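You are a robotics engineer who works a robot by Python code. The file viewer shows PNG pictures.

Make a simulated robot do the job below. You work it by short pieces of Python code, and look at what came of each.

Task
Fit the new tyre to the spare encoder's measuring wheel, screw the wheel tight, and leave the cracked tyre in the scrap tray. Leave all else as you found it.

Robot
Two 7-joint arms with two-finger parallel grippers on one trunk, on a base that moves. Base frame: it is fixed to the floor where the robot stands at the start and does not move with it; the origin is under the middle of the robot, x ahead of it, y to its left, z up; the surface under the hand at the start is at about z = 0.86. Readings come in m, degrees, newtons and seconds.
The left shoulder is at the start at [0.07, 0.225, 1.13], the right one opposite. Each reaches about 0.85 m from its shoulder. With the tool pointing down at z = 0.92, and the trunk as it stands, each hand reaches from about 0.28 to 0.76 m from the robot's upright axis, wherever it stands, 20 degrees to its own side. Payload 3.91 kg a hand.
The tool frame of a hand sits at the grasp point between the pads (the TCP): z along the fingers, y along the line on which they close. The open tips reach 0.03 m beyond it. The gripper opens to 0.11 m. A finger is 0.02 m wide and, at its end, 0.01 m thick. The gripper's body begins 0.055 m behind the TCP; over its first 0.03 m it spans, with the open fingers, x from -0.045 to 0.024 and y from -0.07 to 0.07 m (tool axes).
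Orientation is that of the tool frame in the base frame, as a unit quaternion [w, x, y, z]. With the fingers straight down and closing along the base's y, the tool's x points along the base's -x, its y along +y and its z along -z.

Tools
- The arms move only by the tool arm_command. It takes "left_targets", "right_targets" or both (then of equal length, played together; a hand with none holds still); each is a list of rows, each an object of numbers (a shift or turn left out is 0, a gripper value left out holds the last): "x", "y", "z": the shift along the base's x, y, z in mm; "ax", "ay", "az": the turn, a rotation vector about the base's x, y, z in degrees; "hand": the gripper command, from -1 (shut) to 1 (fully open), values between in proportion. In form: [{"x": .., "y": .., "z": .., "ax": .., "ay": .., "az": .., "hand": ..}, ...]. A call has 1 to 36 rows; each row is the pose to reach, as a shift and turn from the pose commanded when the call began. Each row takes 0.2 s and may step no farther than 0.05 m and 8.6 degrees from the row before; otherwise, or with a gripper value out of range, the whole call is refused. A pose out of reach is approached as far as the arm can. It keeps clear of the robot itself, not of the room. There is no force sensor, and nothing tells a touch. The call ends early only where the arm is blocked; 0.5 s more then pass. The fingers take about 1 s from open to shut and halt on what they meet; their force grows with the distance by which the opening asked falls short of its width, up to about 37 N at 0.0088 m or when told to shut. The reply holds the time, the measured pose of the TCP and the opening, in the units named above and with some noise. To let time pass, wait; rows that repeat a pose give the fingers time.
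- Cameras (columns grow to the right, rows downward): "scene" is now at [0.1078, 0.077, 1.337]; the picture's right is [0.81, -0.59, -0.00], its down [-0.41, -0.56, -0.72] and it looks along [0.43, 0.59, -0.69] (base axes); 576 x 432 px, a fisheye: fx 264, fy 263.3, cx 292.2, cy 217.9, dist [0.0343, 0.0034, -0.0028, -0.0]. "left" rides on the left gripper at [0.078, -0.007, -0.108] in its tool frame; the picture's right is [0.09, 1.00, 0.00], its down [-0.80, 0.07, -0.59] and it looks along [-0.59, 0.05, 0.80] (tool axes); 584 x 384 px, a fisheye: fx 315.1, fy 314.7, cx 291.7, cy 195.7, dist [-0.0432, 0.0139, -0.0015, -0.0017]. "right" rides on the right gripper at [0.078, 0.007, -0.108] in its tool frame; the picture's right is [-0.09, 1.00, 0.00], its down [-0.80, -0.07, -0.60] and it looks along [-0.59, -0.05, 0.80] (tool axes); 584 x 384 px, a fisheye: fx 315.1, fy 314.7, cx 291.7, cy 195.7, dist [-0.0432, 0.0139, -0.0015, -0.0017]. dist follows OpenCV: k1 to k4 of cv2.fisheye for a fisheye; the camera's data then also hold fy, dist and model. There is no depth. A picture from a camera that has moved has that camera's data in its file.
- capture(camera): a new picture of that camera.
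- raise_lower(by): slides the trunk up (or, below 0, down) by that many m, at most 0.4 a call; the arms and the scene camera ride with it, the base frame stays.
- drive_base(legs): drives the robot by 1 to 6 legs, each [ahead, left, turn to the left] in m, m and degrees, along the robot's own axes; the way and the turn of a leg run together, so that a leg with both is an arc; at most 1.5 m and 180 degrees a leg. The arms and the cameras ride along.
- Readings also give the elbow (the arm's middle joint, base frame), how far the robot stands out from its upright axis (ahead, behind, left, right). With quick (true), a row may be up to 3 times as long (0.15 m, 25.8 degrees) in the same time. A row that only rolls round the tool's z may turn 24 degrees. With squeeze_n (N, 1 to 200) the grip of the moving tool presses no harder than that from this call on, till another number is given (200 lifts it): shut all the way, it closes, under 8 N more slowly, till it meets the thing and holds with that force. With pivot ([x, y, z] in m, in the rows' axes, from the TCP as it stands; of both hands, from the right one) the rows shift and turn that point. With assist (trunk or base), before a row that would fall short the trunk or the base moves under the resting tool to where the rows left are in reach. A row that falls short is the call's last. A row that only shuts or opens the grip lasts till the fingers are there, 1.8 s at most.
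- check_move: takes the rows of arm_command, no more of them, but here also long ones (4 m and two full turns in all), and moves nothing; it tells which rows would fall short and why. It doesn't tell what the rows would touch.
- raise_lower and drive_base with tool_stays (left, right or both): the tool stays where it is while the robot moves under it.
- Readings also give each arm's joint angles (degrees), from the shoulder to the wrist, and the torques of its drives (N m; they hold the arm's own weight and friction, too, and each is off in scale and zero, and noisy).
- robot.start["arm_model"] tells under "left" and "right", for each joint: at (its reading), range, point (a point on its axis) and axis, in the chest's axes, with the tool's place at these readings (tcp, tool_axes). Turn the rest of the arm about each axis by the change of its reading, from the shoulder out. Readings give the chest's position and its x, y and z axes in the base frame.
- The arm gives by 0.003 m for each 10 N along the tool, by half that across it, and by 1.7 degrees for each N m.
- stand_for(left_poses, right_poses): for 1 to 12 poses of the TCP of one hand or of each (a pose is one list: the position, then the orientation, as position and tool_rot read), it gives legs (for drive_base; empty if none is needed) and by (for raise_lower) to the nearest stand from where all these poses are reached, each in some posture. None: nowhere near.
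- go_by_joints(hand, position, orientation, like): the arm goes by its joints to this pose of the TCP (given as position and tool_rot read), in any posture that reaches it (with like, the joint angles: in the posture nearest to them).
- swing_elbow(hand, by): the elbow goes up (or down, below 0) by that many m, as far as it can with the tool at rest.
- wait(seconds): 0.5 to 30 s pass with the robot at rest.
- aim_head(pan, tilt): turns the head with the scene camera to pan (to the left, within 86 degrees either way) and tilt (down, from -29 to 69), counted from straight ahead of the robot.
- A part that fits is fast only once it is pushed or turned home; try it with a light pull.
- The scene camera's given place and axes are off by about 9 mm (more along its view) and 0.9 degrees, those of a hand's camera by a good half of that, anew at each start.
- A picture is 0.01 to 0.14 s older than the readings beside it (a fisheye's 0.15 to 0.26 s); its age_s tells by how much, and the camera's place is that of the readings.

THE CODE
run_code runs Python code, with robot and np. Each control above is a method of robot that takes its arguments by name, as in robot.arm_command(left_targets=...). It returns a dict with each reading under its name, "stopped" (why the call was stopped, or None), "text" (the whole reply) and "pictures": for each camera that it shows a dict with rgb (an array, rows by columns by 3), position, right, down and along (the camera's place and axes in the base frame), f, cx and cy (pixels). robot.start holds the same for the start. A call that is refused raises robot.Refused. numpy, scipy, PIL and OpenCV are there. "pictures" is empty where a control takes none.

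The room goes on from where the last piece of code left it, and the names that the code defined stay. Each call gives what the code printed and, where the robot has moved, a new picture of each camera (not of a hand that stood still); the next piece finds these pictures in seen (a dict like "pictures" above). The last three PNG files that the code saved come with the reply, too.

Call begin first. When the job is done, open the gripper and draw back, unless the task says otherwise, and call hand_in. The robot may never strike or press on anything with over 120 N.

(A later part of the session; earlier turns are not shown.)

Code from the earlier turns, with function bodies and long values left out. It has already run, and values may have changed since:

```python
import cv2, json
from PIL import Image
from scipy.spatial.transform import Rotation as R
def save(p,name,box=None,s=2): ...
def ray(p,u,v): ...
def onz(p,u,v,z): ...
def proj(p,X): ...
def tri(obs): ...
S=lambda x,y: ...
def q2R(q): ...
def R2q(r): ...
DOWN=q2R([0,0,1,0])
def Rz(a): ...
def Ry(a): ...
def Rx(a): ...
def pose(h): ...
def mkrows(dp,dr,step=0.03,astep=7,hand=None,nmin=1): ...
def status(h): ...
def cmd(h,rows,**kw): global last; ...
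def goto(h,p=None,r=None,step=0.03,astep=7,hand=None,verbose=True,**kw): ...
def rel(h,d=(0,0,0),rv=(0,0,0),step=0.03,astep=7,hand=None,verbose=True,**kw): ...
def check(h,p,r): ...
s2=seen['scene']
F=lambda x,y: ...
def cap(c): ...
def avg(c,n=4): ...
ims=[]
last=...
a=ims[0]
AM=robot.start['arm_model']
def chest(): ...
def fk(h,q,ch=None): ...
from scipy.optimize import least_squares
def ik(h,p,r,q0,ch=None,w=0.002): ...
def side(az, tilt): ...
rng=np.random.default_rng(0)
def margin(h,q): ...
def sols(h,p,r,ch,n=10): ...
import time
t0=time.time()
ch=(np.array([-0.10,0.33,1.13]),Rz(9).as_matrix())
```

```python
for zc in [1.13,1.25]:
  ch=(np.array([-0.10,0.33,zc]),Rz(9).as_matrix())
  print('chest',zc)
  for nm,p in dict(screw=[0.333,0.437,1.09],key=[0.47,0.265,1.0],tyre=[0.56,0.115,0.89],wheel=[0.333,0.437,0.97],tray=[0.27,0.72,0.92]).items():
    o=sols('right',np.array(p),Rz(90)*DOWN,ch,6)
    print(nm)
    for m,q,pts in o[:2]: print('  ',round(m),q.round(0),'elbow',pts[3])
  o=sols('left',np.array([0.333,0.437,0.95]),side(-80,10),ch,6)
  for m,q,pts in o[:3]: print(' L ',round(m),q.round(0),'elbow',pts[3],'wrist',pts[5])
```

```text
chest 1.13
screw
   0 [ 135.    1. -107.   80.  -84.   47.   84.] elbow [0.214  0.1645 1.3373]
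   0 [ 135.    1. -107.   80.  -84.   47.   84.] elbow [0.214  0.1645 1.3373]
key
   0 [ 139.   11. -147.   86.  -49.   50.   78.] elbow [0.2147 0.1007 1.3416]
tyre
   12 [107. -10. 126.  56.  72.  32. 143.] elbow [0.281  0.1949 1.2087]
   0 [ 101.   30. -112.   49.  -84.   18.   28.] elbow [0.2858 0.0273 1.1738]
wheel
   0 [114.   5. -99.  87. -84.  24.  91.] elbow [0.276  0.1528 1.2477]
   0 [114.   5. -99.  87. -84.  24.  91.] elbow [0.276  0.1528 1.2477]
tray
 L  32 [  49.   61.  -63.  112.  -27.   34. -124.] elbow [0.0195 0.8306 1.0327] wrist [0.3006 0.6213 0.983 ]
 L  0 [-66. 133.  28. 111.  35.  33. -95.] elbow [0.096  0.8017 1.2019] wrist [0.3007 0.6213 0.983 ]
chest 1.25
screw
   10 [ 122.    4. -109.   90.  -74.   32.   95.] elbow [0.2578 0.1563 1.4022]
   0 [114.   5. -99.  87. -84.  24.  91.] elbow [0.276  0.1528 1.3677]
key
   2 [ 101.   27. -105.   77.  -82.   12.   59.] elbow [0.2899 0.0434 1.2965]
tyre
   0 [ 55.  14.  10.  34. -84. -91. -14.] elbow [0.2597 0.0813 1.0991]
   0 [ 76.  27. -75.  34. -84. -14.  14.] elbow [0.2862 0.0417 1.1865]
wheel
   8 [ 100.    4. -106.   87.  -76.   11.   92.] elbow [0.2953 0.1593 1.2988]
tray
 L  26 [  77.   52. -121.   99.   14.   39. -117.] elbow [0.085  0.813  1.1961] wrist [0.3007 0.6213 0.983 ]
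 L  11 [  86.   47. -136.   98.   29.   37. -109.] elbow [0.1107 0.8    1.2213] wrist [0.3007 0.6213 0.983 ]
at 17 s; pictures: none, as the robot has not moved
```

```python
def _prep(h):
    m=AM[h]; ax=np.array(m['axis']);ax/=np.linalg.norm(ax,axis=1)[:,None]
    Ks=[np.array([[0,-a[2],a[1]],[a[2],0,-a[0]],[-a[1],a[0],0]]) for a in ax]
    return ax,np.array(m['point']),np.array(m['at']),Ks,[k@k for k in Ks],np.array(m['tcp']),np.array(m['tool_axes']).T,np.array(m['range'])
PRE={h:_prep(h) for h in AM}
def fkj(h,q):
    ax,pt,at,K,K2,tcp,TA,rg=PRE[h]
    Rm=np.eye(3);t=np.zeros(3);A=np.zeros((7,3));Pn=np.zeros((7,3))
    d=np.radians(q-at)
    for i in range(7):
        A[i]=Rm@ax[i];Pn[i]=Rm@pt[i]+t
        Ri=np.eye(3)+np.sin(d[i])*K[i]+(1-np.cos(d[i]))*K2[i]
        t=t+Rm@(pt[i]-Ri@pt[i]);Rm=Rm@Ri
    p=Rm@tcp+t
    J=np.vstack([np.cross(A,p-Pn).T,A.T])
    return p,Rm@TA,J,Pn
def ik2(h,p,r,q0,ch,it=60,center=True):
    c,A=ch; pl=A.T@(np.array(p)-c); Rl=A.T@r.as_matrix(); rg=PRE[h][7]; q=np.array(q0,float)
    for k in range(it):
        pp,Rm,J,Pn=fkj(h,q)
        e=np.r_[pl-pp,0.25*cv2.Rodrigues(Rl@Rm.T)[0].ravel()]; J[3:]*=0.25
        Ji=J.T@np.linalg.inv(J@J.T+1e-4*np.eye(6))
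        dq=np.degrees(Ji@e)
        if center and k<it-8:
            g=np.exp(-(q-rg[:,0])/12)-np.exp(-(rg[:,1]-q)/12); g=g/(np.abs(g).max()+1e-9)*4
            dq+=(np.eye(7)-Ji@J)@g
        m=np.abs(dq).max()
        if m>25: dq*=25/m
        q=np.clip(q+dq,rg[:,0],rg[:,1])
    return q,np.linalg.norm(e),Pn@A.T+c
def best(h,p,r,ch,seeds):
    b=(-99,None,None);rg=PRE[h][7]
    for q0 in seeds:
        q,e,Pn=ik2(h,p,r,q0,ch,40)
        if e<2e-3:
            m=np.minimum(q-rg[:,0],rg[:,1]-q)[:6].min()
            if m>b[0]: b=(m,q,Pn)
    return b
seedsR=[[120,5,-105,88,-70,30,90],[100,40,-100,90,-60,30,60],[15,130,-10,110,-70,45,100],[100,10,110,70,70,30,90]]
t0=time.time()
for zc in [1.13,1.25,1.35]:
  for by in [0.33,0.45]:
    for bx in [-0.05,-0.13]:
      ch=(np.array([bx,by,zc]),Rz(9).as_matrix())
      o=[best('right',p,Rz(a)*DOWN,ch,seedsR)[0] for p,a in [([0.333,0.437,1.09],30),([0.333,0.437,0.97],30),([0.47,0.265,1.0],0),([0.56,0.115,0.89],0),([0.27,0.72,0.92],60)]]
      ol=best('left',[0.333,0.437,0.95],side(-80,10),ch,[[62,63,-79,112,-17,36,-119]])
      print(zc,by,bx,np.round(o),round(ol[0]))
print(time.time()-t0)
```

```text
1.13 0.33 -0.05 [ 15.  14.  11.  12. -99.] 22
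1.13 0.33 -0.13 [ 18.  18.  11.  10. -99.] 38
1.13 0.45 -0.05 [ 14.  17.   7.   9. -99.] 22
1.13 0.45 -0.13 [ 16.  18.   8.   3. -99.] 38
1.25 0.33 -0.05 [ 14.  15.  13.  18. -99.] 36
1.25 0.33 -0.13 [ 18.  18.  14.  15. -99.] 51
1.25 0.45 -0.05 [ 17.  18.  12.  17. -99.] 36
1.25 0.45 -0.13 [ 18.  20.  13.   3. -99.] 51
1.35 0.33 -0.05 [ 15.  16.  15.  24. -99.] 44
1.35 0.33 -0.13 [ 18.  18.  17. -99. -99.] 46
1.35 0.45 -0.05 [ 18.  19.  17.  25. -99.] 44
1.35 0.45 -0.13 [ 20.  21.  18. -99. -99.] 47
5.1165452003479
at 17 s; pictures: none, as the robot has not moved
```

```python
last=robot.raise_lower(by=0.14)
last=robot.drive_base(legs=[[-0.11,0,0]]); print(last['stopped'],last['robot x, y, heading'])
last=robot.drive_base(legs=[[0,0,9],[0.065,0.365,0]]); print(last['stopped'],last['robot x, y, heading'])
last=robot.aim_head(pan=0,tilt=50)
print(last['text'])
```

```text
None [-0.1087, -0.0002, -0.1]
None [-0.1019, 0.376, 9.3]
t: 27.3
left_position: [0.1555, 0.8621, 1.1997]
left_tool_rot: [-0.003, -0.077, 0.997, -0.003]
left_gripper_width: 0.11
left_joint angles: [14.7, 138.7, -10.4, 116.9, -72.9, 45.4, 112.4]
left_joint torques: [5.6, 10.08, 4.37, -5.26, -0.11, -0.08, -0.05]
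left_elbow: [-0.1433, 0.801, 1.4927]
right_position: [0.3196, 0.5045, 1.3163]
right_tool_rot: [0.0, -0.08, 0.997, -0.002]
right_gripper_width: 0.1099
right_joint angles: [162.8, -8.8, -133.7, 80.7, -36.4, 79.0, -169.3]
right_joint torques: [11.32, 8.34, 1.1, -7.77, 0.11, -0.06, -0.18]
right_elbow: [0.091, 0.2382, 1.5462]
trunk travel left (down, up): [-0.764, 0.176]
robot x, y, heading: [-0.1019, 0.376, 9.3]
stands out: [0.485, 0.265, 0.51, 0.285]
chest position: [-0.1012, 0.3791, 1.2688]
chest axes: [[0.9873, 0.1591, -0.0027], [-0.1591, 0.9873, -0.0021], [0.0024, 0.0026, 1.0]]
head pan, tilt: [0.0, 49.9]
at 27 s; pictures: scene, right, left
```

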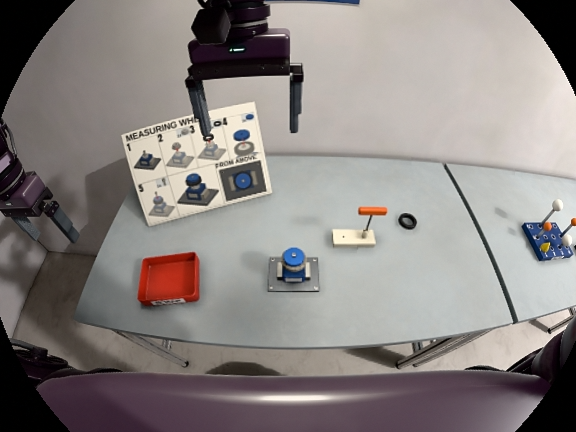

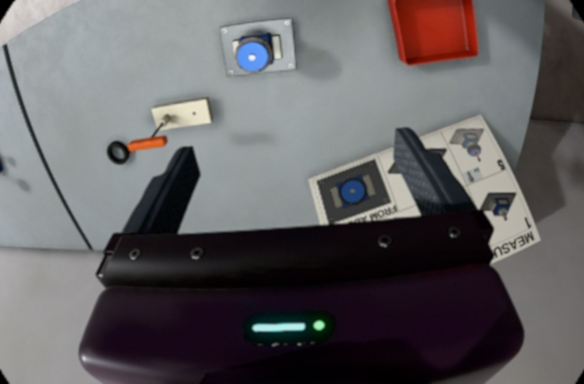

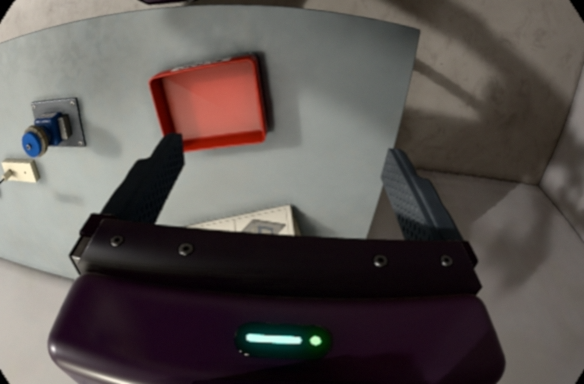

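```python
def avg(c,n=3):
    global last
    rs=[robot.capture(camera=c) for i in range(n)]
    ps=[r['pictures'][c] for r in rs]
    p=dict(ps[-1]); p['rgbf']=np.mean([q['rgb'] for q in ps],0).astype(np.float32);p['rgb']=p['rgbf'].round().astype(np.uint8)
    for k in ['position','right','down','along']: p[k]=np.mean([q[k] for q in ps],0)
    for h in ['left','right']:
        if h+'_position' in rs[-1]:
            p[h+'_p']=np.mean([r[h+'_position'] for r in rs],0); p[h+'_r']=R.concatenate([q2R(r[h+'_tool_rot']) for r in rs]).mean()
    p['cam']=c
    return p
print(check('right',[0.333,0.437,1.08],Rz(-30)*DOWN))
r=robot.capture(camera='right'); print(r['text'],r.keys())
```

```text
every row is in reach
taken dict_keys(['stopped', 'text', 'taken', 'pictures'])
at 27 s; pictures: scene
```

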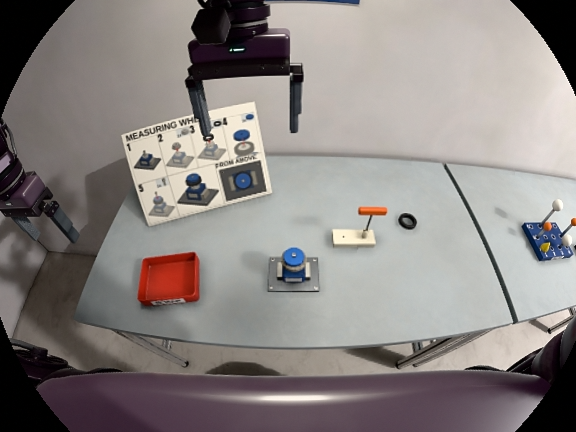

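```python
def shot(c,n=3):
    p=avg(c,n)
    for h in ['left','right']: p[h+'_p'],p[h+'_r']=pose(h)
    return p
CR=[]
goto('right',[0.333,0.437,1.10],Rz(-10)*DOWN,step=0.04)
CR.append(shot('right'))
for yaw,z in [(-10,1.03),(-70,1.03),(-130,1.03),(-190,1.03),(-250,1.03)]:
    goto('right',[0.333,0.437,z],Rz(yaw)*DOWN)
    CR.append(shot('right'))
def mosaic(ps,box,s,name,nc=3):
    t=[cv2.resize((p['rgb'] if isinstance(p,dict) else p)[box[1]:box[3],box[0]:box[2]],None,fx=s,fy=s,interpolation=cv2.INTER_CUBIC) for p in ps]
    while len(t)%nc: t.append(np.zeros_like(t[0]))
    Image.fromarray(np.vstack([np.hstack(t[i:i+nc]) for i in range(0,len(t),nc)])).save(name)
mosaic(CR,(172,0,412,220),2,'a.png')
```

```text
right t 29.7 p [0.3306 0.4355 1.0993] ypr [-10.   0.   0.] w 0.1099 q [143.6, 2.7, -134.5, 105.8, -37.1, 41.8, -149.3] stop None
right t 30.7 p [0.3337 0.4376 1.0308] ypr [-10.   0.   0.] w 0.1099 q [134.7, -0.3, -137.3, 104.9, -34.7, 32.9, -148.5] stop None
right t 32.9 p [0.3332 0.4377 1.031 ] ypr [-70.3   0.1  -0.1] w 0.1099 q [125.1, 7.2, -125.7, 102.9, -52.6, 27.5, -96.7] stop None
right t 35.4 p [0.3334 0.4377 1.0296] ypr [-129.8   -0.4    0.2] w 0.1099 q [118.1, 10.4, -117.8, 100.8, -63.3, 23.0, -41.9] stop None
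right t 37.5 p [0.3322 0.4361 1.0296] ypr [170.    0.2   0.1] w 0.1099 q [111.2, 13.5, -109.9, 100.0, -71.9, 17.4, 14.9] stop None
right t 39.7 p [0.3336 0.4372 1.029 ] ypr [110.    0.2   0. ] w 0.1099 q [113.2, 12.6, -112.2, 100.0, -69.6, 19.2, 75.5] stop None
at 40 s; pictures: scene, right, a.png
```

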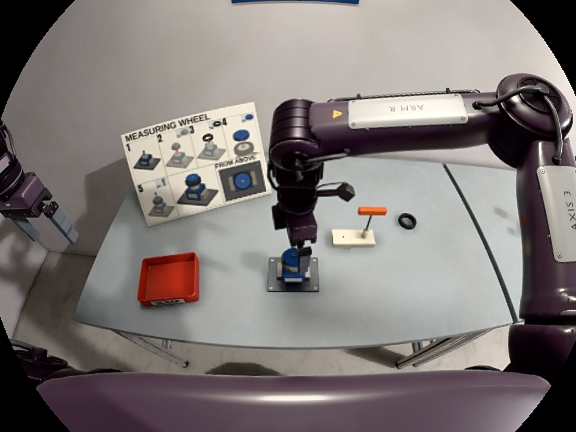

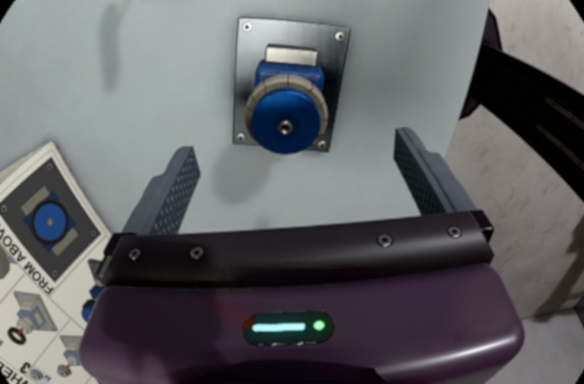

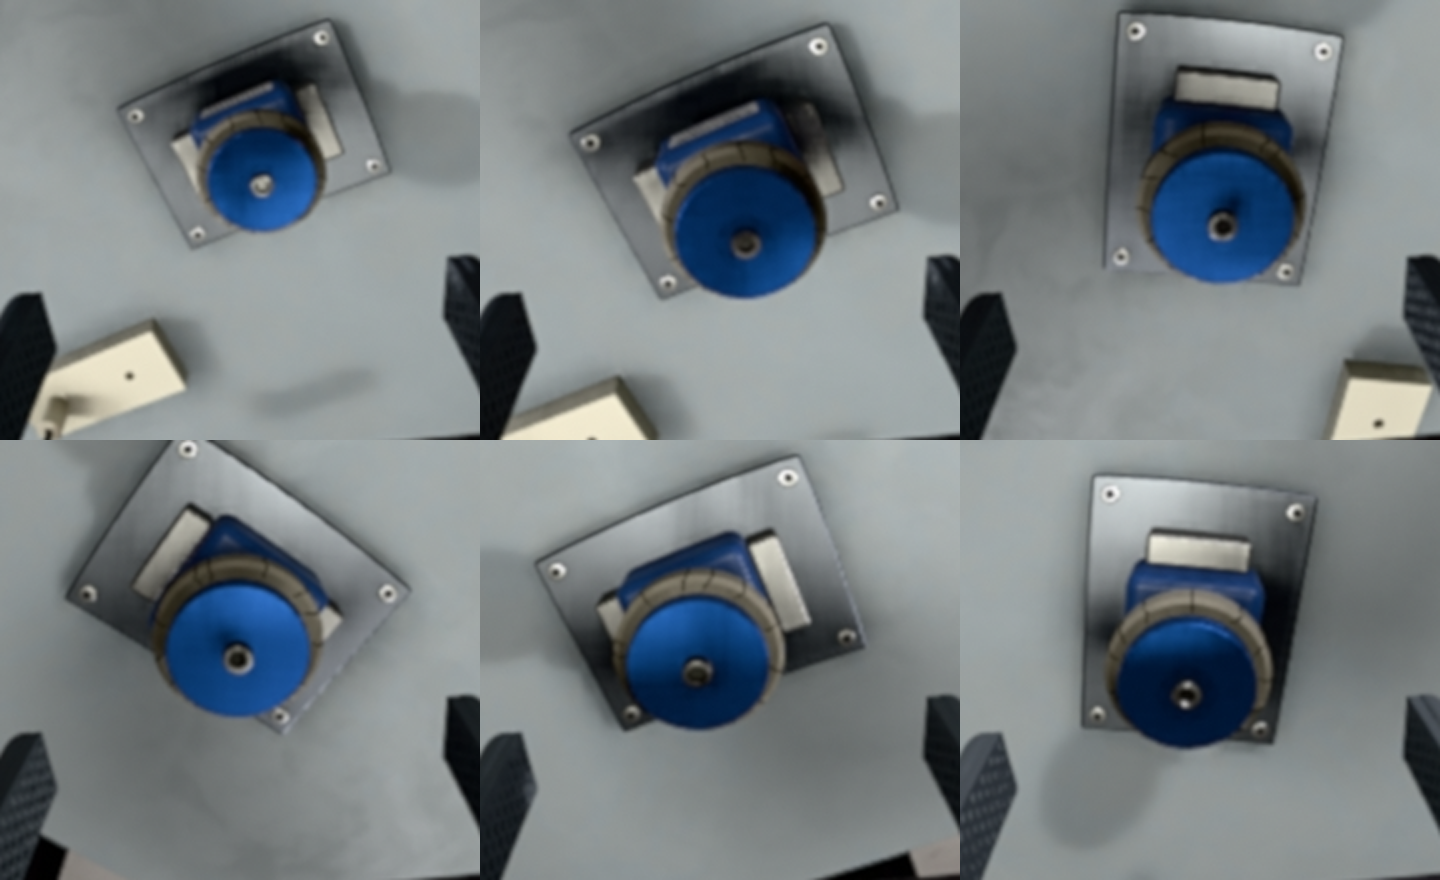

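```python
C0=np.array([0.333,0.437,0.965])
for yaw,rx,ry in [(-250,0,-22),(-190,22,0),(-130,0,20),(-70,-20,0)]:
    r=Rx(rx)*Ry(ry)*Rz(yaw)*DOWN
    p=C0-r.apply([0,0,0.085])
    t=check('right',p,r)
    if 'every row' not in t: print(t); continue
    goto('right',p,r); CR.append(shot('right'))
goto('right',[0.333,0.437,1.06],Rz(-70)*DOWN)
mosaic(CR[6:],(172,0,412,220),2,'a.png')
```

```text
right t 40.9 p [0.3    0.4364 1.0446] ypr [108.7   7.3 -21.2] w 0.1099 q [122.0, 7.5, -112.3, 118.4, -69.9, -0.2, 97.4] stop None
right t 43.2 p [0.3347 0.4063 1.0441] ypr [170.8  -3.9 -21.7] w 0.1099 q [121.8, 34.3, -123.5, 116.6, -42.7, 16.6, 13.9] stop None
right t 46.1 p [0.3604 0.437  1.0451] ypr [-128.3  -12.7  -15.5] w 0.1099 q [122.7, 1.7, -134.5, 83.6, -48.9, 56.8, -47.9] stop None
right t 49.0 p [0.3343 0.4632 1.0444] ypr [-69.  -18.5  -7.1] w 0.1099 q [125.2, -16.3, -128.6, 82.3, -69.6, 44.1, -104.7] stop None
right t 50.1 p [0.3335 0.439  1.0601] ypr [-70.1  -0.3   0.4] w 0.1099 q [126.3, 9.0, -121.1, 102.7, -58.3, 29.2, -98.6] stop None
at 50 s; pictures: scene, right, a.png
```

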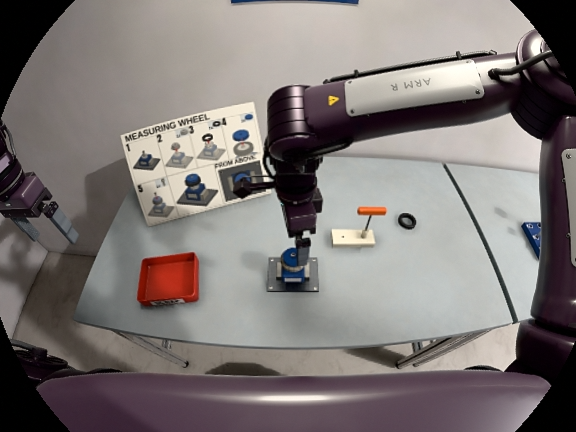

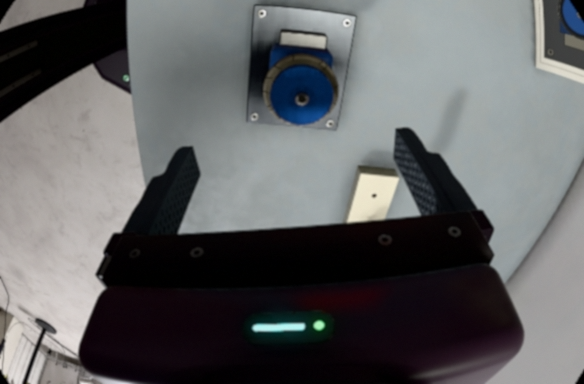

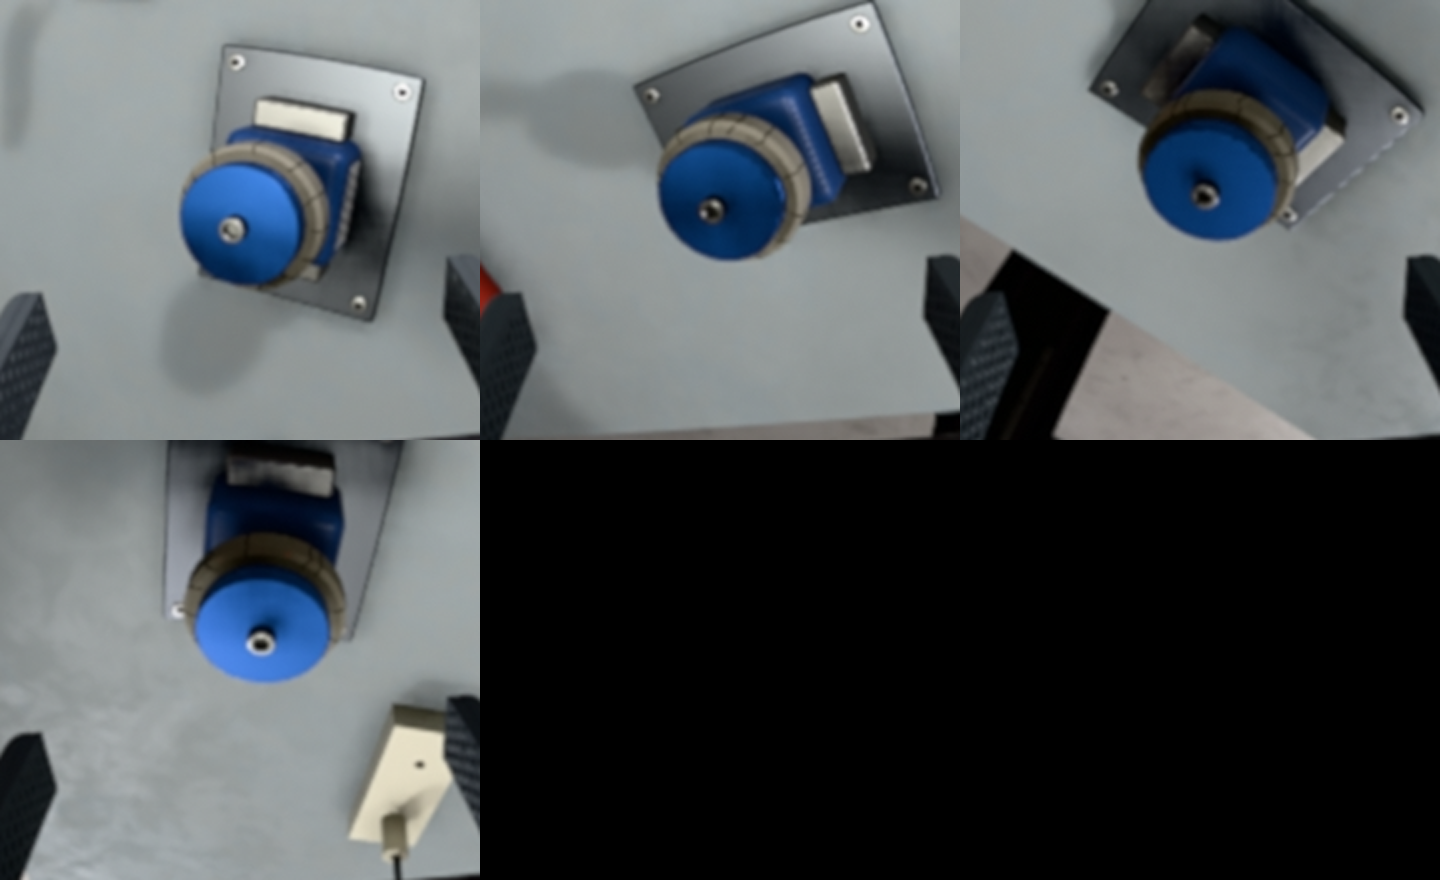

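```python
raw={0:([(135,117),(322,38),(375,166),(198,234)],(262,185),(129,376)),
1:([(590,143),(819,46),(878,203),(668,284)],(746,244),None),
2:([(1136,31),(1323,51),(1286,272),(1121,257)],(1223,227),(1379,424)),
3:([(188,449),(388,593),(281,716),(88,594)],(238,660),None),
4:([(557,571),(788,477),(847,637),(631,714)],(697,674),None),
5:([(1110,494),(1296,513),(1260,728),(1098,714)],(1186,694),None),
6:([(236,62),(402,92),(358,303)],(232,230),None),
7:([(652,96),(859,23),(918,186)],(711,210),None),
8:([(1109,89),(1400,115),(1289,215)],(1205,196),None),
9:([(179,610)],(261,643),(420,765))}
def m2p(x,y): return (172+((x%480)+0.5)/2-0.5,((y%440)+0.5)/2-0.5)
def darkspot(p,u,v,rad=2.0):
    g=p['rgbf'].mean(2)
    d=cv2.GaussianBlur(g,(0,0),2.0)-cv2.GaussianBlur(g,(0,0),0.8)
    S=8;pt=cv2.getRectSubPix(d,(9,9),(u,v)); up=cv2.resize(pt,None,fx=S,fy=S,interpolation=cv2.INTER_CUBIC)
    yy,xx=np.mgrid[:up.shape[0],:up.shape[1]]; X=(xx+.5)/S-.5-4;Y=(yy+.5)/S-.5-4
    up=np.where(np.hypot(X,Y)<rad,up,-1e9);i=np.unravel_index(up.argmax(),up.shape)
    return u+X[i],v+Y[i]
obsR=[]
for i,(sc,c,hh) in raw.items():
    for xy in sc:
        uv=darkspot(CR[i],*m2p(*xy)); X=onz(CR[i],*uv,0.868)
        lab=('A' if X[0]>0.333 else 'B')+('1' if X[1]>0.437 else '2')
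        obsR.append((i,lab,uv,1.0))
    obsR.append((i,'C',m2p(*c),1.5))
    if hh: obsR.append((i,'H',darkspot(CR[i],*m2p(*hh)),1.0))
def corr(p,d):
    M=np.stack([p['right'],p['down'],p['along']],1)
    U,_,Vt=np.linalg.svd(M);M=U@Vt
    q=dict(p);q['position']=np.array(p['position'])+M@(np.array(d[:3])*1e-3)
    M2=M@R.from_rotvec(d[3:6],degrees=True).as_matrix()
    q['right'],q['down'],q['along']=M2.T
    return q
def bundle(views,obs,fixed={}):
    labs=sorted(set(o[1] for o in obs)-set(fixed))
    X0=[tri([(views[i],*uv) for i,l_,uv,w in obs if l_==l])[0] for l in labs]
    def res(x):
        cs=[corr(v,x[:6]) for v in views]; D=dict(zip(labs,x[6:].reshape(-1,3)*1e-3));D.update(fixed)
        return np.r_[np.concatenate([(proj(cs[i],D[l])[0]-uv)*w for i,l,uv,w in obs]),x[:3]/5*0.4,x[3:6]/0.6*0.4]
    s=least_squares(res,np.r_[np.zeros(6),np.ravel(X0)*1e3])
    cov=np.linalg.inv(s.jac.T@s.jac)*np.mean(s.fun**2)
    print('rms',np.sqrt(np.mean(s.fun**2)),'d',s.x[:6],'sd',np.sqrt(np.diag(cov))[:6])
    D=dict(zip(labs,s.x[6:].reshape(-1,3)*1e-3))
    for k,(l,X) in enumerate(D.items()): print(l,X,np.sqrt(np.diag(cov))[6+3*k:9+3*k].round(2))
    return s.x[:6],D,s.fun
dR,DR,f=bundle(CR,obsR)
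for o,e in zip(obsR,f[:-6].reshape(-1,2)): print(o[0],o[1],e.round(1),end='; ')
```

```text
rms 0.8350540273197476 d [ -1.7301   6.1689 -22.2342  -0.7273   0.1134   0.1741] sd [0.8993 1.0237 3.8967 0.2508 0.2929 0.3377]
A1 [0.3705 0.5087 0.8671] [0.88 1.22 1.92]
A2 [0.3877 0.393  0.8686] [0.99 0.89 1.75]
B1 [0.2858 0.4957 0.8686] [0.92 1.07 1.8 ]
B2 [0.3033 0.3804 0.8683] [0.7  0.99 1.69]
C [0.3367 0.4443 0.9597] [0.18 0.19 0.72]
H [0.4741 0.317  0.8757] [2.93 3.06 3.2 ]
0 B2 [ 0.4 -0.9]; 0 B1 [0.2 0. ]; 0 A1 [-0.2 -0.1]; 0 A2 [-0.1 -0.3]; 0 C [0.5 0.1]; 0 H [0.  0.3]; 1 B2 [ 0.2 -0.9]; 1 B1 [ 0.6 -0.1]; 1 A1 [-0.2 -0.3]; 1 A2 [-0.4 -0.5]; 1 C [-0.2 -0.8]; 2 B1 [0.1 0.3]; 2 A1 [-0.1  0.6]; 2 A2 [-1.2  0.7]; 2 B2 [-0.5  0.5]; 2 C [-0.5  0.3]; 2 H [-0.5 -0.2]; 3 A1 [-0.  -0.8]; 3 A2 [-0.1  0.2]; 3 B2 [-0.3 -0.1]; 3 B1 [-0.4 -0.5]; 3 C [-0.7 -1. ]; 4 A1 [0.3 1.6]; 4 A2 [-2.  -1.4]; 4 B2 [ 0.7 -2.7]; 4 B1 [2.6 0.5]; 4 C [ 1.3 -1.4]; 5 A2 [-0.4  1.3]; 5 B2 [-0.7  1.4]; 5 B1 [-0.8  1.2]; 5 A1 [-0.5  0.5]; 5 C [-0.   2.9]; 6 A2 [ 0.8 -0.4]; 6 B2 [0.4 0.1]; 6 B1 [0.3 0. ]; 6 C [ 0.4 -1. ]; 7 A1 [ 0.2 -1.2]; 7 A2 [-0.2 -0.1]; 7 B2 [-0.9 -0.4]; 7 C [-0.1 -0.5]; 8 B1 [ 0.6 -0.5]; 8 A2 [1.1 1.1]; 8 B2 [0.8 0.5]; 8 C [ 0.6 -0.1]; 9 B2 [-1.4  1.1]; 9 C [-0.4  1.1]; 9 H [0.3 0.1];
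at 50 s; pictures: none, as the robot has not moved
```

```python
for i in range(6):
    p=cap('right'); p['rgbf']=p['rgb'].astype(np.float32)
    print(p['position'],p['along'],p['right'],p['age_s'],np.round(darkspot(p,262,14),2),np.round(darkspot(p,346,23),2))
for i in range(3):
    last=robot.wait(seconds=0.5); print(last['t'],last['right_position'],last['right_tool_rot'],last['right_joint angles'],last['chest position'])
for v in CR:
    M=np.stack([v['right'],v['down'],v['along']],1)
    print(v['right_r'].inv().apply(v['position']-v['right_p']),(v['right_r'].inv()*R.from_matrix(M)).as_rotvec(degrees=True))
```

```text
[0.3108 0.5152 1.1693] [ 0.1573 -0.5766 -0.8017] [0.9667 0.2557 0.0058] 0.165 [261.31  13.06] [346.81  22.56]
[0.3108 0.5152 1.1693] [ 0.1573 -0.5766 -0.8017] [0.9667 0.2557 0.0058] 0.165 [261.31  13.06] [346.81  22.56]
[0.3108 0.5152 1.1693] [ 0.1573 -0.5766 -0.8017] [0.9667 0.2557 0.0058] 0.165 [261.31  13.06] [346.81  22.56]
[0.3108 0.5152 1.1693] [ 0.1573 -0.5766 -0.8017] [0.9667 0.2557 0.0058] 0.165 [261.31  13.06] [346.81  22.56]
[0.3108 0.5152 1.1693] [ 0.1573 -0.5766 -0.8017] [0.9667 0.2557 0.0058] 0.165 [261.31  13.06] [346.81  22.56]
[0.3108 0.5152 1.1693] [ 0.1573 -0.5766 -0.8017] [0.9667 0.2557 0.0058] 0.165 [261.31  13.06] [346.81  22.56]
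50.6 [0.3337, 0.4385, 1.0602] [0.004, 0.575, 0.818, 0.001] [126.3, 9.0, -121.2, 102.7, -58.4, 29.3, -98.7] [-0.1017, 0.3772, 1.2699]
51.1 [0.3337, 0.4391, 1.0601] [0.004, 0.574, 0.819, 0.0] [126.3, 9.0, -121.2, 102.7, -58.4, 29.3, -98.7] [-0.1017, 0.3776, 1.2699]
51.6 [0.3337, 0.439, 1.0601] [0.004, 0.574, 0.819, 0.0] [126.3, 9.0, -121.2, 102.7, -58.4, 29.3, -98.7] [-0.1016, 0.3776, 1.2699]
[ 0.0773  0.0073 -0.1102] [-27.6377 -30.064   91.4473]
[ 0.0778  0.0061 -0.1086] [-27.5558 -30.0044  91.3749]
[ 0.0789  0.0052 -0.1081] [-27.6963 -30.0483  91.4598]
[ 0.0772  0.0064 -0.1083] [-27.6229 -30.1876  91.4868]
[ 0.0774  0.0065 -0.1094] [-27.583  -30.3439  91.5408]
[ 0.0784  0.0082 -0.1096] [-27.5668 -30.1799  91.4637]
[ 0.0766  0.0073 -0.1103] [-27.5864 -30.1811  91.553 ]
[ 0.0771  0.0066 -0.1103] [-27.8039 -30.0923  91.4537]
[ 0.0781  0.0058 -0.1074] [-27.6319 -30.2971  91.3925]
[ 0.081   0.0058 -0.1101] [-27.6513 -30.0951  91.4162]
at 52 s; pictures: scene
```

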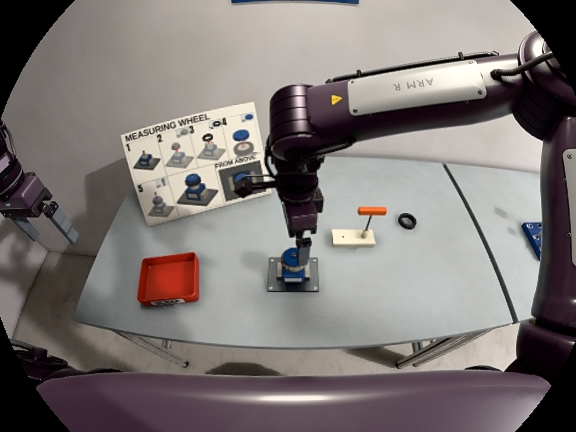

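```python
for i in range(10):
    last=robot.wait(seconds=1.0 if i<5 else 3.0)
    p=cap('right'); p['rgbf']=p['rgb'].astype(np.float32)
    print(last['t'],last['right_position'],last['right_tool_rot'],'cam',p['position'],p['along'],np.round(darkspot(p,262,14),2),np.round(darkspot(p,346,23),2),last['chest position'],last['left_position'])
```

```text
52.6 [0.3337, 0.439, 1.0601] [0.004, 0.574, 0.819, 0.0] cam [0.3109 0.515  1.1687] [ 0.1563 -0.5791 -0.8001] [261.31  13.06] [346.81  22.56] [-0.1017, 0.3776, 1.2699] [0.1562, 0.8625, 1.1995]
53.6 [0.3337, 0.439, 1.0601] [0.004, 0.574, 0.819, 0.0] cam [0.3109 0.515  1.1687] [ 0.1563 -0.5791 -0.8001] [261.31  13.06] [346.81  22.56] [-0.1017, 0.3776, 1.2699] [0.1561, 0.8625, 1.1995]
54.6 [0.3337, 0.439, 1.0601] [0.004, 0.574, 0.819, 0.0] cam [0.3109 0.515  1.1687] [ 0.1563 -0.579  -0.8002] [261.31  13.06] [346.81  22.56] [-0.1017, 0.3776, 1.2699] [0.1562, 0.8625, 1.1995]
55.6 [0.3337, 0.439, 1.0601] [0.004, 0.574, 0.819, 0.0] cam [0.3109 0.515  1.1687] [ 0.1562 -0.579  -0.8002] [261.31  13.06] [346.81  22.56] [-0.1017, 0.3776, 1.2699] [0.1562, 0.8625, 1.1995]
56.6 [0.3337, 0.439, 1.0601] [0.004, 0.574, 0.819, 0.0] cam [0.3109 0.515  1.1687] [ 0.1563 -0.579  -0.8002] [261.31  13.06] [346.69  22.69] [-0.1017, 0.3776, 1.2699] [0.1562, 0.8625, 1.1995]
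59.6 [0.3337, 0.439, 1.0601] [0.004, 0.574, 0.819, 0.0] cam [0.3109 0.515  1.1687] [ 0.1563 -0.579  -0.8001] [261.31  13.06] [346.81  22.56] [-0.1017, 0.3776, 1.2699] [0.1562, 0.8625, 1.1995]
62.6 [0.3337, 0.439, 1.0601] [0.004, 0.574, 0.819, 0.0] cam [0.3109 0.515  1.1687] [ 0.1563 -0.5791 -0.8001] [261.31  13.06] [346.81  22.56] [-0.1017, 0.3776, 1.2699] [0.1562, 0.8625, 1.1995]
65.6 [0.3337, 0.439, 1.0601] [0.004, 0.574, 0.819, 0.0] cam [0.3109 0.515  1.1687] [ 0.1562 -0.5791 -0.8001] [261.31  13.06] [346.81  22.56] [-0.1017, 0.3776, 1.2699] [0.1562, 0.8625, 1.1995]
68.6 [0.3337, 0.439, 1.0601] [0.004, 0.574, 0.819, 0.0] cam [0.3109 0.515  1.1687] [ 0.1562 -0.579  -0.8002] [261.31  13.06] [346.81  22.69] [-0.1017, 0.3776, 1.2699] [0.1562, 0.8625, 1.1995]
71.6 [0.3337, 0.439, 1.0601] [0.004, 0.574, 0.819, 0.0] cam [0.3109 0.515  1.1687] [ 0.1563 -0.579  -0.8002] [261.31  13.06] [346.81  22.56] [-0.1017, 0.3776, 1.2699] [0.1562, 0.8625, 1.1995]
at 72 s; pictures: scene
```

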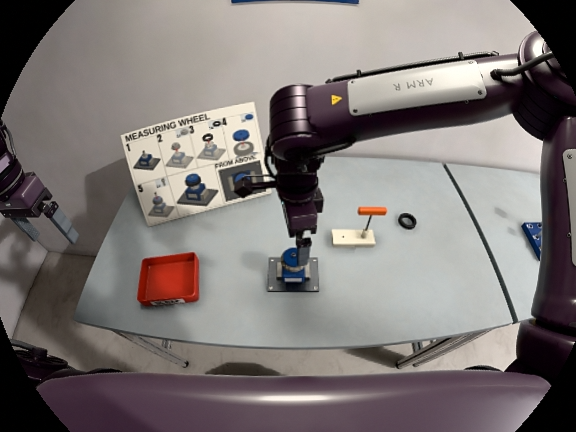

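```python
CP={h:list(pose(h)) for h in ['left','right']}
LOG=[]
def cmd(h,rows,**kw):
    global last
    last=robot.arm_command(**{h+'_targets':rows},**kw)
    r=rows[-1]
    CP[h][0]=CP[h][0]+np.array([r.get('x',0),r.get('y',0),r.get('z',0)])*1e-3
    CP[h][1]=R.from_rotvec([r.get('ax',0),r.get('ay',0),r.get('az',0)],degrees=True)*CP[h][1]
    if last['stopped']: print('STOPPED',last['stopped'],last['text'][:400])
    return last
def err(h):
    p,r=pose(h); return (p-CP[h][0])*1e3,(r*CP[h][1].inv()).as_rotvec(degrees=True)
def status(h):
    p,r=CP[h]
    e=(r*DOWN.inv()).as_euler('ZYX',degrees=True); a,b=err(h)
    print(h[0],'t',last['t'],'cmd',p,'ypr',e.round(1),'err',a.round(1),b.round(1),'w',last[h+'_gripper_width'],'q',np.round(last[h+'_joint angles']).astype(int))
def goto(h,p=None,r=None,step=0.03,astep=7,hand=None,verbose=True,hold=0,**kw):
    p0,r0=CP[h]
    dp=np.zeros(3) if p is None else np.array(p)-p0
    dr=R.identity() if r is None else r*r0.inv()
    rows=mkrows(dp,dr,step,astep,hand); rows+=[dict(rows[-1])]*hold
    cmd(h,rows,**kw)
    if verbose: status(h)
def rel(h,d=(0,0,0),rv=(0,0,0),step=0.03,astep=7,hand=None,verbose=True,hold=0,**kw):
    rows=mkrows(np.array(d,float),np.array(rv,float),step,astep,hand); rows+=[dict(rows[-1])]*hold
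    cmd(h,rows,**kw)
    if verbose: status(h)
def wait(s=0.5):
    global last
    last=robot.wait(seconds=s)
def shot(c,w=0.5):
    if w: wait(w)
    p=dict(cap(c)); p['rgbf']=p['rgb'].astype(np.float32); p['cam']=c
    for h in ['left','right']:
        p[h+'_p'],p[h+'_r']=pose(h); p[h+'_cp']=CP[h][0].copy();p[h+'_cr']=CP[h][1]; p[h+'_q']=np.array(last[h+'_joint angles'])
    return p
CR2=[]
for yaw,rx,ry,d in [(-70,-20,0,.085),(-10,0,0,.06),(-10,0,0,.12),(-40,0,15,.07),(-70,0,0,.06),(-130,0,0,.06),(-130,0,20,.085),(-190,22,0,.085),(-190,0,0,.06),(-190,0,0,.12),(-250,0,0,.06),(-250,0,-22,.085),(-310,0,0,.06),(-310,0,0,.12)]:
    r=Rx(rx)*Ry(ry)*Rz(yaw)*DOWN
    p=np.array([0.3367,0.4443,0.965])-r.apply([0,0,d])
    goto('right',p,r,verbose=False); CR2.append(shot('right')); status('right')
mosaic(CR2,(172,0,412,220),1.3,'a.png',5)
```

```text
r t 73.5 cmd [0.3367 0.4734 1.0449] ypr [-68.8 -18.7  -7.1] err [-0.9  1.   1.5] [ 0.1  0.3 -0.2] w 0.1099 q [ 123  -17 -127   78  -74   43 -108]
r t 76.2 cmd [0.3367 0.4443 1.025 ] ypr [-10.   0.   0.] err [-2.   0.2  0.9] [-0.2  0.1  0.4] w 0.1099 q [ 127    3 -130  102  -47   30 -154]
r t 77.8 cmd [0.3367 0.4443 1.085 ] ypr [-10.   0.   0.] err [-0.5  0.1  0.7] [-0.2  0.1  0.4] w 0.1099 q [ 134    5 -127  102  -50   37 -156]
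r t 79.7 cmd [0.3548 0.4443 1.0326] ypr [-41.   11.4  -9.8] err [-0.7 -2.6 -1.1] [0.1 0.5 0.2] w 0.1099 q [ 120    4 -128   87  -55   47 -138]
r t 81.6 cmd [0.3367 0.4443 1.025 ] ypr [-70.   0.   0.] err [-1.1  0.3  0.6] [0.1 0.1 0.5] w 0.1099 q [ 119    9 -120  100  -60   24 -101]
r t 84.2 cmd [0.3367 0.4443 1.025 ] ypr [-130.    0.    0.] err [-0.8  0.1 -0.8] [0.2 0.1 0.4] w 0.1099 q [ 112   12 -112   99  -69   19  -45]
r t 85.8 cmd [0.3658 0.4443 1.0449] ypr [-128.3  -12.7  -15.6] err [-1.1  1.2 -0.4] [0.4 0.1 0. ] w 0.1099 q [ 113    4 -121   76  -72   49  -62]
r t 88.6 cmd [0.3367 0.4125 1.0438] ypr [170.7  -3.7 -21.7] err [-1.3  0.2 -0.7] [ 0.2 -0.2  0. ] w 0.1099 q [ 103   39 -101  114  -61   10    7]
r t 91.1 cmd [0.3367 0.4443 1.025 ] ypr [170.   0.   0.] err [-2.5  1.  -0.8] [-0.  -0.3  0.2] w 0.1099 q [ 110   12 -110   98  -72   17   14]
r t 93.2 cmd [0.3367 0.4443 1.085 ] ypr [170.   0.   0.] err [-0.1 -1.5 -0.2] [-0.  -0.3  0.2] w 0.1099 q [ 122   11 -112   99  -70   28   16]
r t 95.9 cmd [0.3367 0.4443 1.025 ] ypr [110.   0.   0.] err [-0.2 -0.7 -0.7] [-0.5  0.1 -0. ] w 0.1099 q [ 112   11 -111   98  -71   19   75]
r t 97.7 cmd [0.3049 0.4443 1.0438] ypr [108.6   7.4 -20.8] err [-1.6 -0.7 -0.3] [-0.1 -0.1 -0. ] w 0.1099 q [ 121    6 -112  116  -71    0   97]
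r t 100.5 cmd [0.3367 0.4443 1.025 ] ypr [50.  0.  0.] err [ 0.   0.4 -0.7] [-0.3  0.4  0.3] w 0.1099 q [ 111   12 -110   97  -72   18  134]
r t 102.1 cmd [0.3367 0.4443 1.085 ] ypr [50.  0.  0.] err [-2.7 -0.5 -1.2] [-0.3  0.4  0.3] w 0.1099 q [ 121   11 -112   99  -71   28  136]
at 102 s; pictures: scene, right, a.png
```

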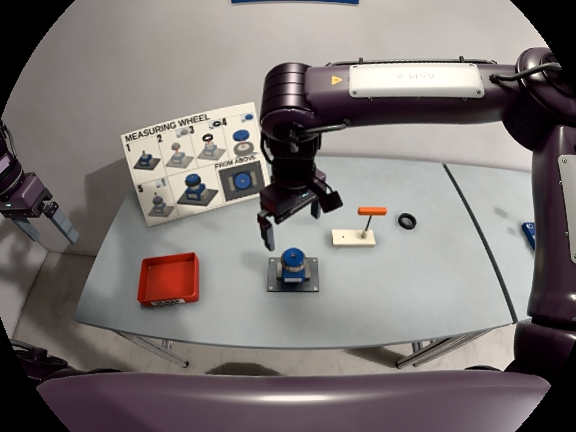

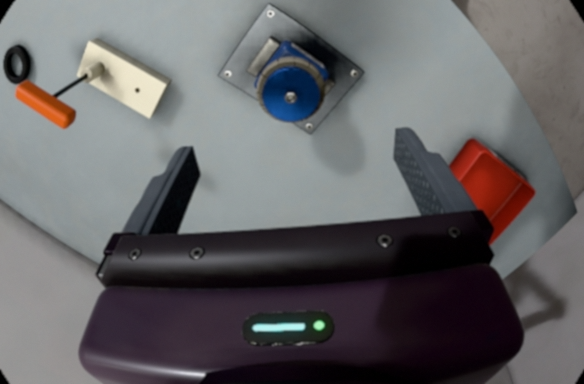

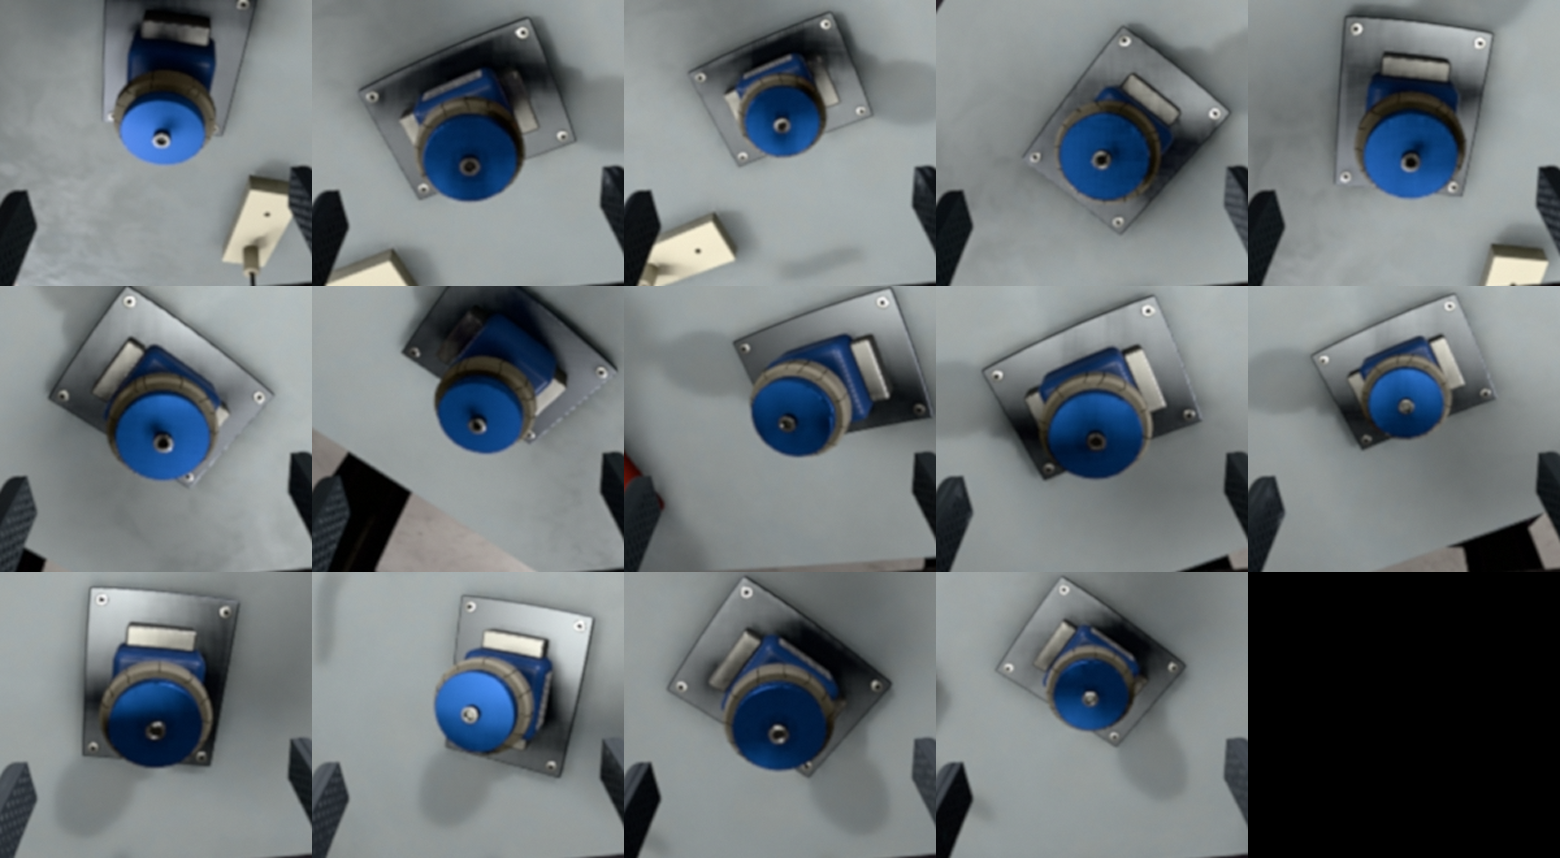

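```python
def ringfind(p,u,v,rpx,rad=4):
    # bright ring of radius rpx with dark centre
    g=p['rgbf'].mean(2);S=4;W=14
    pt=cv2.resize(cv2.getRectSubPix(g,(2*W+1,2*W+1),(float(u),float(v))),None,fx=S,fy=S,interpolation=cv2.INTER_CUBIC)
    d=cv2.GaussianBlur(pt,(0,0),rpx*0.55*S)-cv2.GaussianBlur(pt,(0,0),rpx*0.25*S)
    yy,xx=np.mgrid[:pt.shape[0],:pt.shape[1]]; X=(xx+.5)/S-.5-W;Y=(yy+.5)/S-.5-W
    d=np.where(np.hypot(X,Y)<rad,d,-1e9);i=np.unravel_index(d.argmax(),d.shape)
    return (u+X[i],v+Y[i]),d[i]
def headcentre(p,u,v):
    # centroid of the non-blue blob (screw head) on the blue cap
    S=4;W=14
    pt=cv2.resize(cv2.getRectSubPix(p['rgb'],(2*W+1,2*W+1),(float(u),float(v))).astype(np.float32),None,fx=S,fy=S,interpolation=cv2.INTER_CUBIC)
    m=((pt[...,2]-pt[...,0])/(pt[...,2]+5)<0.3).astype(np.uint8)
    n,lab=cv2.connectedComponents(m);k=lab[W*S+2,W*S+2]
    yy,xx=np.nonzero(lab==k)
    return (u+(xx.mean()+.5)/S-.5-W,v+(yy.mean()+.5)/S-.5-W)
obs2=[];vis=[]
for i,v in enumerate(CR2):
    c=corr(v,dR); im=cv2.resize(v['rgb'],None,fx=2,fy=2,interpolation=cv2.INTER_CUBIC)
    for l in ['A1','A2','B1','B2','H']:
        uv=proj(c,DR[l])[0]
        if not(5<uv[0]<578 and 4<uv[1]<215): continue
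        uv2,sc=ringfind(v,*uv,3.0,3.5)
        if sc>12:
            uv2=darkspot(v,*uv2,1.0)
            obs2.append((i,l,np.array(uv2),1.0)); cv2.circle(im,(int(uv2[0]*2+1),int(uv2[1]*2+1)),1,(255,0,0),-1)
    uv=proj(c,DR['C'])[0]; uv2=headcentre(v,*uv)
    obs2.append((i,'C',np.array(uv2),1.0)); cv2.circle(im,(int(uv2[0]*2+1),int(uv2[1]*2+1)),1,(255,0,0),-1)
    vis.append(im)
mosaic(vis,(400,0,800,340),0.8,'a.png',5)
MOUNT={}
for h in ['left','right']:
    v=robot.start['pictures'][h]; M=np.stack([v['right'],v['down'],v['along']],1)
    sg=1 if h=='right' else -1
    rr=np.array([-0.09*sg,1,0]);al=np.array([-0.59,-0.05*sg,0.80])
    MOUNT[h]=(np.array([0.078,0.007*sg,-0.108]),q2R(robot.start[h+'_tool_rot']).inv()*R.from_matrix(M))
def viewfrom(v,p,r):
    q=dict(v);m=MOUNT[v['cam']];q['position']=p+r.apply(m[0]);q['right'],q['down'],q['along']=(r*m[1]).as_matrix().T
    return q
print('cam');a=bundle(CR2,obs2)
print('meas');b=bundle([viewfrom(v,v['right_p'],v['right_r']) for v in CR2],obs2)
print('cmd');c=bundle([viewfrom(v,v['right_cp'],v['right_cr']) for v in CR2],obs2)
chf=chest()
print('fk');d=bundle([viewfrom(v,*fk('right',v['right_q'],chf)[:2]) for v in CR2],obs2)
for o,e in zip(obs2,c[2][:-6].reshape(-1,2)): print(o[0],o[1],e.round(1),end='; ')
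```

```text
cam
rms 0.6277535649025512 d [ 0.5676  2.3512 -9.3716 -0.7048 -0.7359  1.0575] sd [0.5767 0.6335 2.3492 0.1495 0.1873 0.2159]
A1 [0.3691 0.5043 0.8723] [0.52 0.67 1.15]
A2 [0.3842 0.3947 0.8719] [0.6  0.62 1.12]
B1 [0.2889 0.4934 0.8722] [0.55 0.6  1.15]
B2 [0.3037 0.3839 0.8714] [0.47 0.67 1.1 ]
C [0.3365 0.4439 0.9579] [0.12 0.12 0.57]
H [0.4629 0.321  0.8801] [1.49 1.57 1.25]
meas
rms 0.7825660382137343 d [ -0.3717   3.9851 -15.0589  -0.783   -0.2919   0.2554] sd [0.7383 0.8097 2.9864 0.1869 0.2349 0.2705]
A1 [0.3704 0.5057 0.8696] [0.66 0.85 1.45]
A2 [0.3874 0.3938 0.8698] [0.76 0.79 1.41]
B1 [0.2884 0.4934 0.8697] [0.7  0.76 1.45]
B2 [0.3053 0.3815 0.8694] [0.6  0.85 1.39]
C [0.3379 0.4434 0.9576] [0.16 0.16 0.73]
H [0.4688 0.3206 0.8784] [1.88 1.99 1.58]
cmd
rms 0.66513108310417 d [ -0.8533   5.078  -14.9663  -0.3823  -0.2754   0.2456] sd [0.6243 0.6966 2.5238 0.1597 0.199  0.2285]
A1 [0.372  0.5062 0.8688] [0.56 0.72 1.24]
A2 [0.3887 0.3937 0.8691] [0.64 0.67 1.21]
B1 [0.2898 0.4942 0.8686] [0.59 0.64 1.25]
B2 [0.3063 0.3817 0.8682] [0.51 0.72 1.19]
C [0.3391 0.4437 0.9576] [0.14 0.13 0.63]
H [0.4703 0.319  0.8773] [1.6  1.69 1.35]
fk
rms 0.5255778072788582 d [ -1.5486   4.519  -12.0511  -0.6881  -0.0356   0.1413] sd [0.48   0.5333 1.9623 0.1257 0.1573 0.1819]
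A1 [0.3682 0.5015 0.8751] [0.44 0.56 0.96]
A2 [0.3852 0.3919 0.8747] [0.5  0.52 0.93]
B1 [0.2879 0.4891 0.8747] [0.46 0.5  0.96]
B2 [0.3048 0.3795 0.8739] [0.39 0.56 0.92]
C [0.3364 0.4401 0.9614] [0.1  0.1  0.48]
H [0.466  0.3189 0.8821] [1.24 1.32 1.05]
0 A1 [1.5 0.4]; 0 B2 [-0.4  0.8]; 0 H [0.2 0.7]; 0 C [1.5 0.6]; 1 A1 [ 0.8 -0.7]; 1 A2 [0.8 0.3]; 1 B1 [ 0.7 -0.5]; 1 B2 [ 0.6 -0.4]; 1 C [ 0.8 -1.2]; 2 A1 [-0.2  0.7]; 2 A2 [0.2 1.1]; 2 B1 [-0.2  0.9]; 2 B2 [0.1 0.8]; 2 H [0.2 1.6]; 2 C [0.3 1.6]; 3 A1 [-1.5 -0.5]; 3 A2 [-1.1 -0.5]; 3 B1 [-0.9 -0.1]; 3 B2 [-0.9 -0.3]; 3 C [-1.6 -0.3]; 4 A1 [-0.1  0.1]; 4 A2 [0.5 0.6]; 4 B1 [0.4 0.4]; 4 B2 [0.7 0.7]; 4 C [0.3 0.3]; 5 A1 [-0.5  0.8]; 5 A2 [0.  0.7]; 5 B1 [-0.1  0.7]; 5 B2 [0.5 1. ]; 5 H [-0.5  0. ]; 5 C [-0.2  0.8]; 6 A2 [ 0.1 -0.2]; 6 B1 [-0.1 -0.5]; 6 B2 [-0.1 -0.8]; 6 H [-0.5 -0.7]; 6 C [-0.2 -0.6]; 7 A1 [-0.3  0.1]; 7 A2 [-0.5  0. ]; 7 B2 [-0.1 -0.1]; 7 C [0.1 0.4]; 8 A1 [-0.8  0. ]; 8 A2 [-0.8  0.1]; 8 B1 [-0.9 -0.1]; 8 B2 [-1.  -0.1]; 8 C [-1.1  0.2]; 9 A1 [ 0.1 -1. ]; 9 A2 [-0.2 -0.6]; 9 B2 [-0.2 -1. ]; 9 C [ 0.2 -0.2]; 10 A1 [-0.4 -0.6]; 10 A2 [-0.5 -0.4]; 10 B1 [-0.7 -0.2]; 10 B2 [-0.5 -0.2]; 10 C [-0.9 -0.4]; 11 A2 [ 1.3 -0.3]; 11 B1 [0.9 0.1]; 11 B2 [1.4 0.2]; 11 C [ 1.4 -0.7]; 12 A1 [0.3 0.5]; 12 A2 [0.  0.4]; 12 B1 [-0.1  0.6]; 12 B2 [0.2 0.6]; 12 H [ 0.  -0.1]; 12 C [0.1 0.4]; 13 A1 [ 0.4 -1.3]; 13 A2 [ 0.6 -1.3]; 13 B1 [-0. -1.]; 13 B2 [ 0.5 -1. ]; 13 H [-0.  -1.1]; 13 C [ 0.3 -0.6];
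at 102 s; pictures: a.png
```

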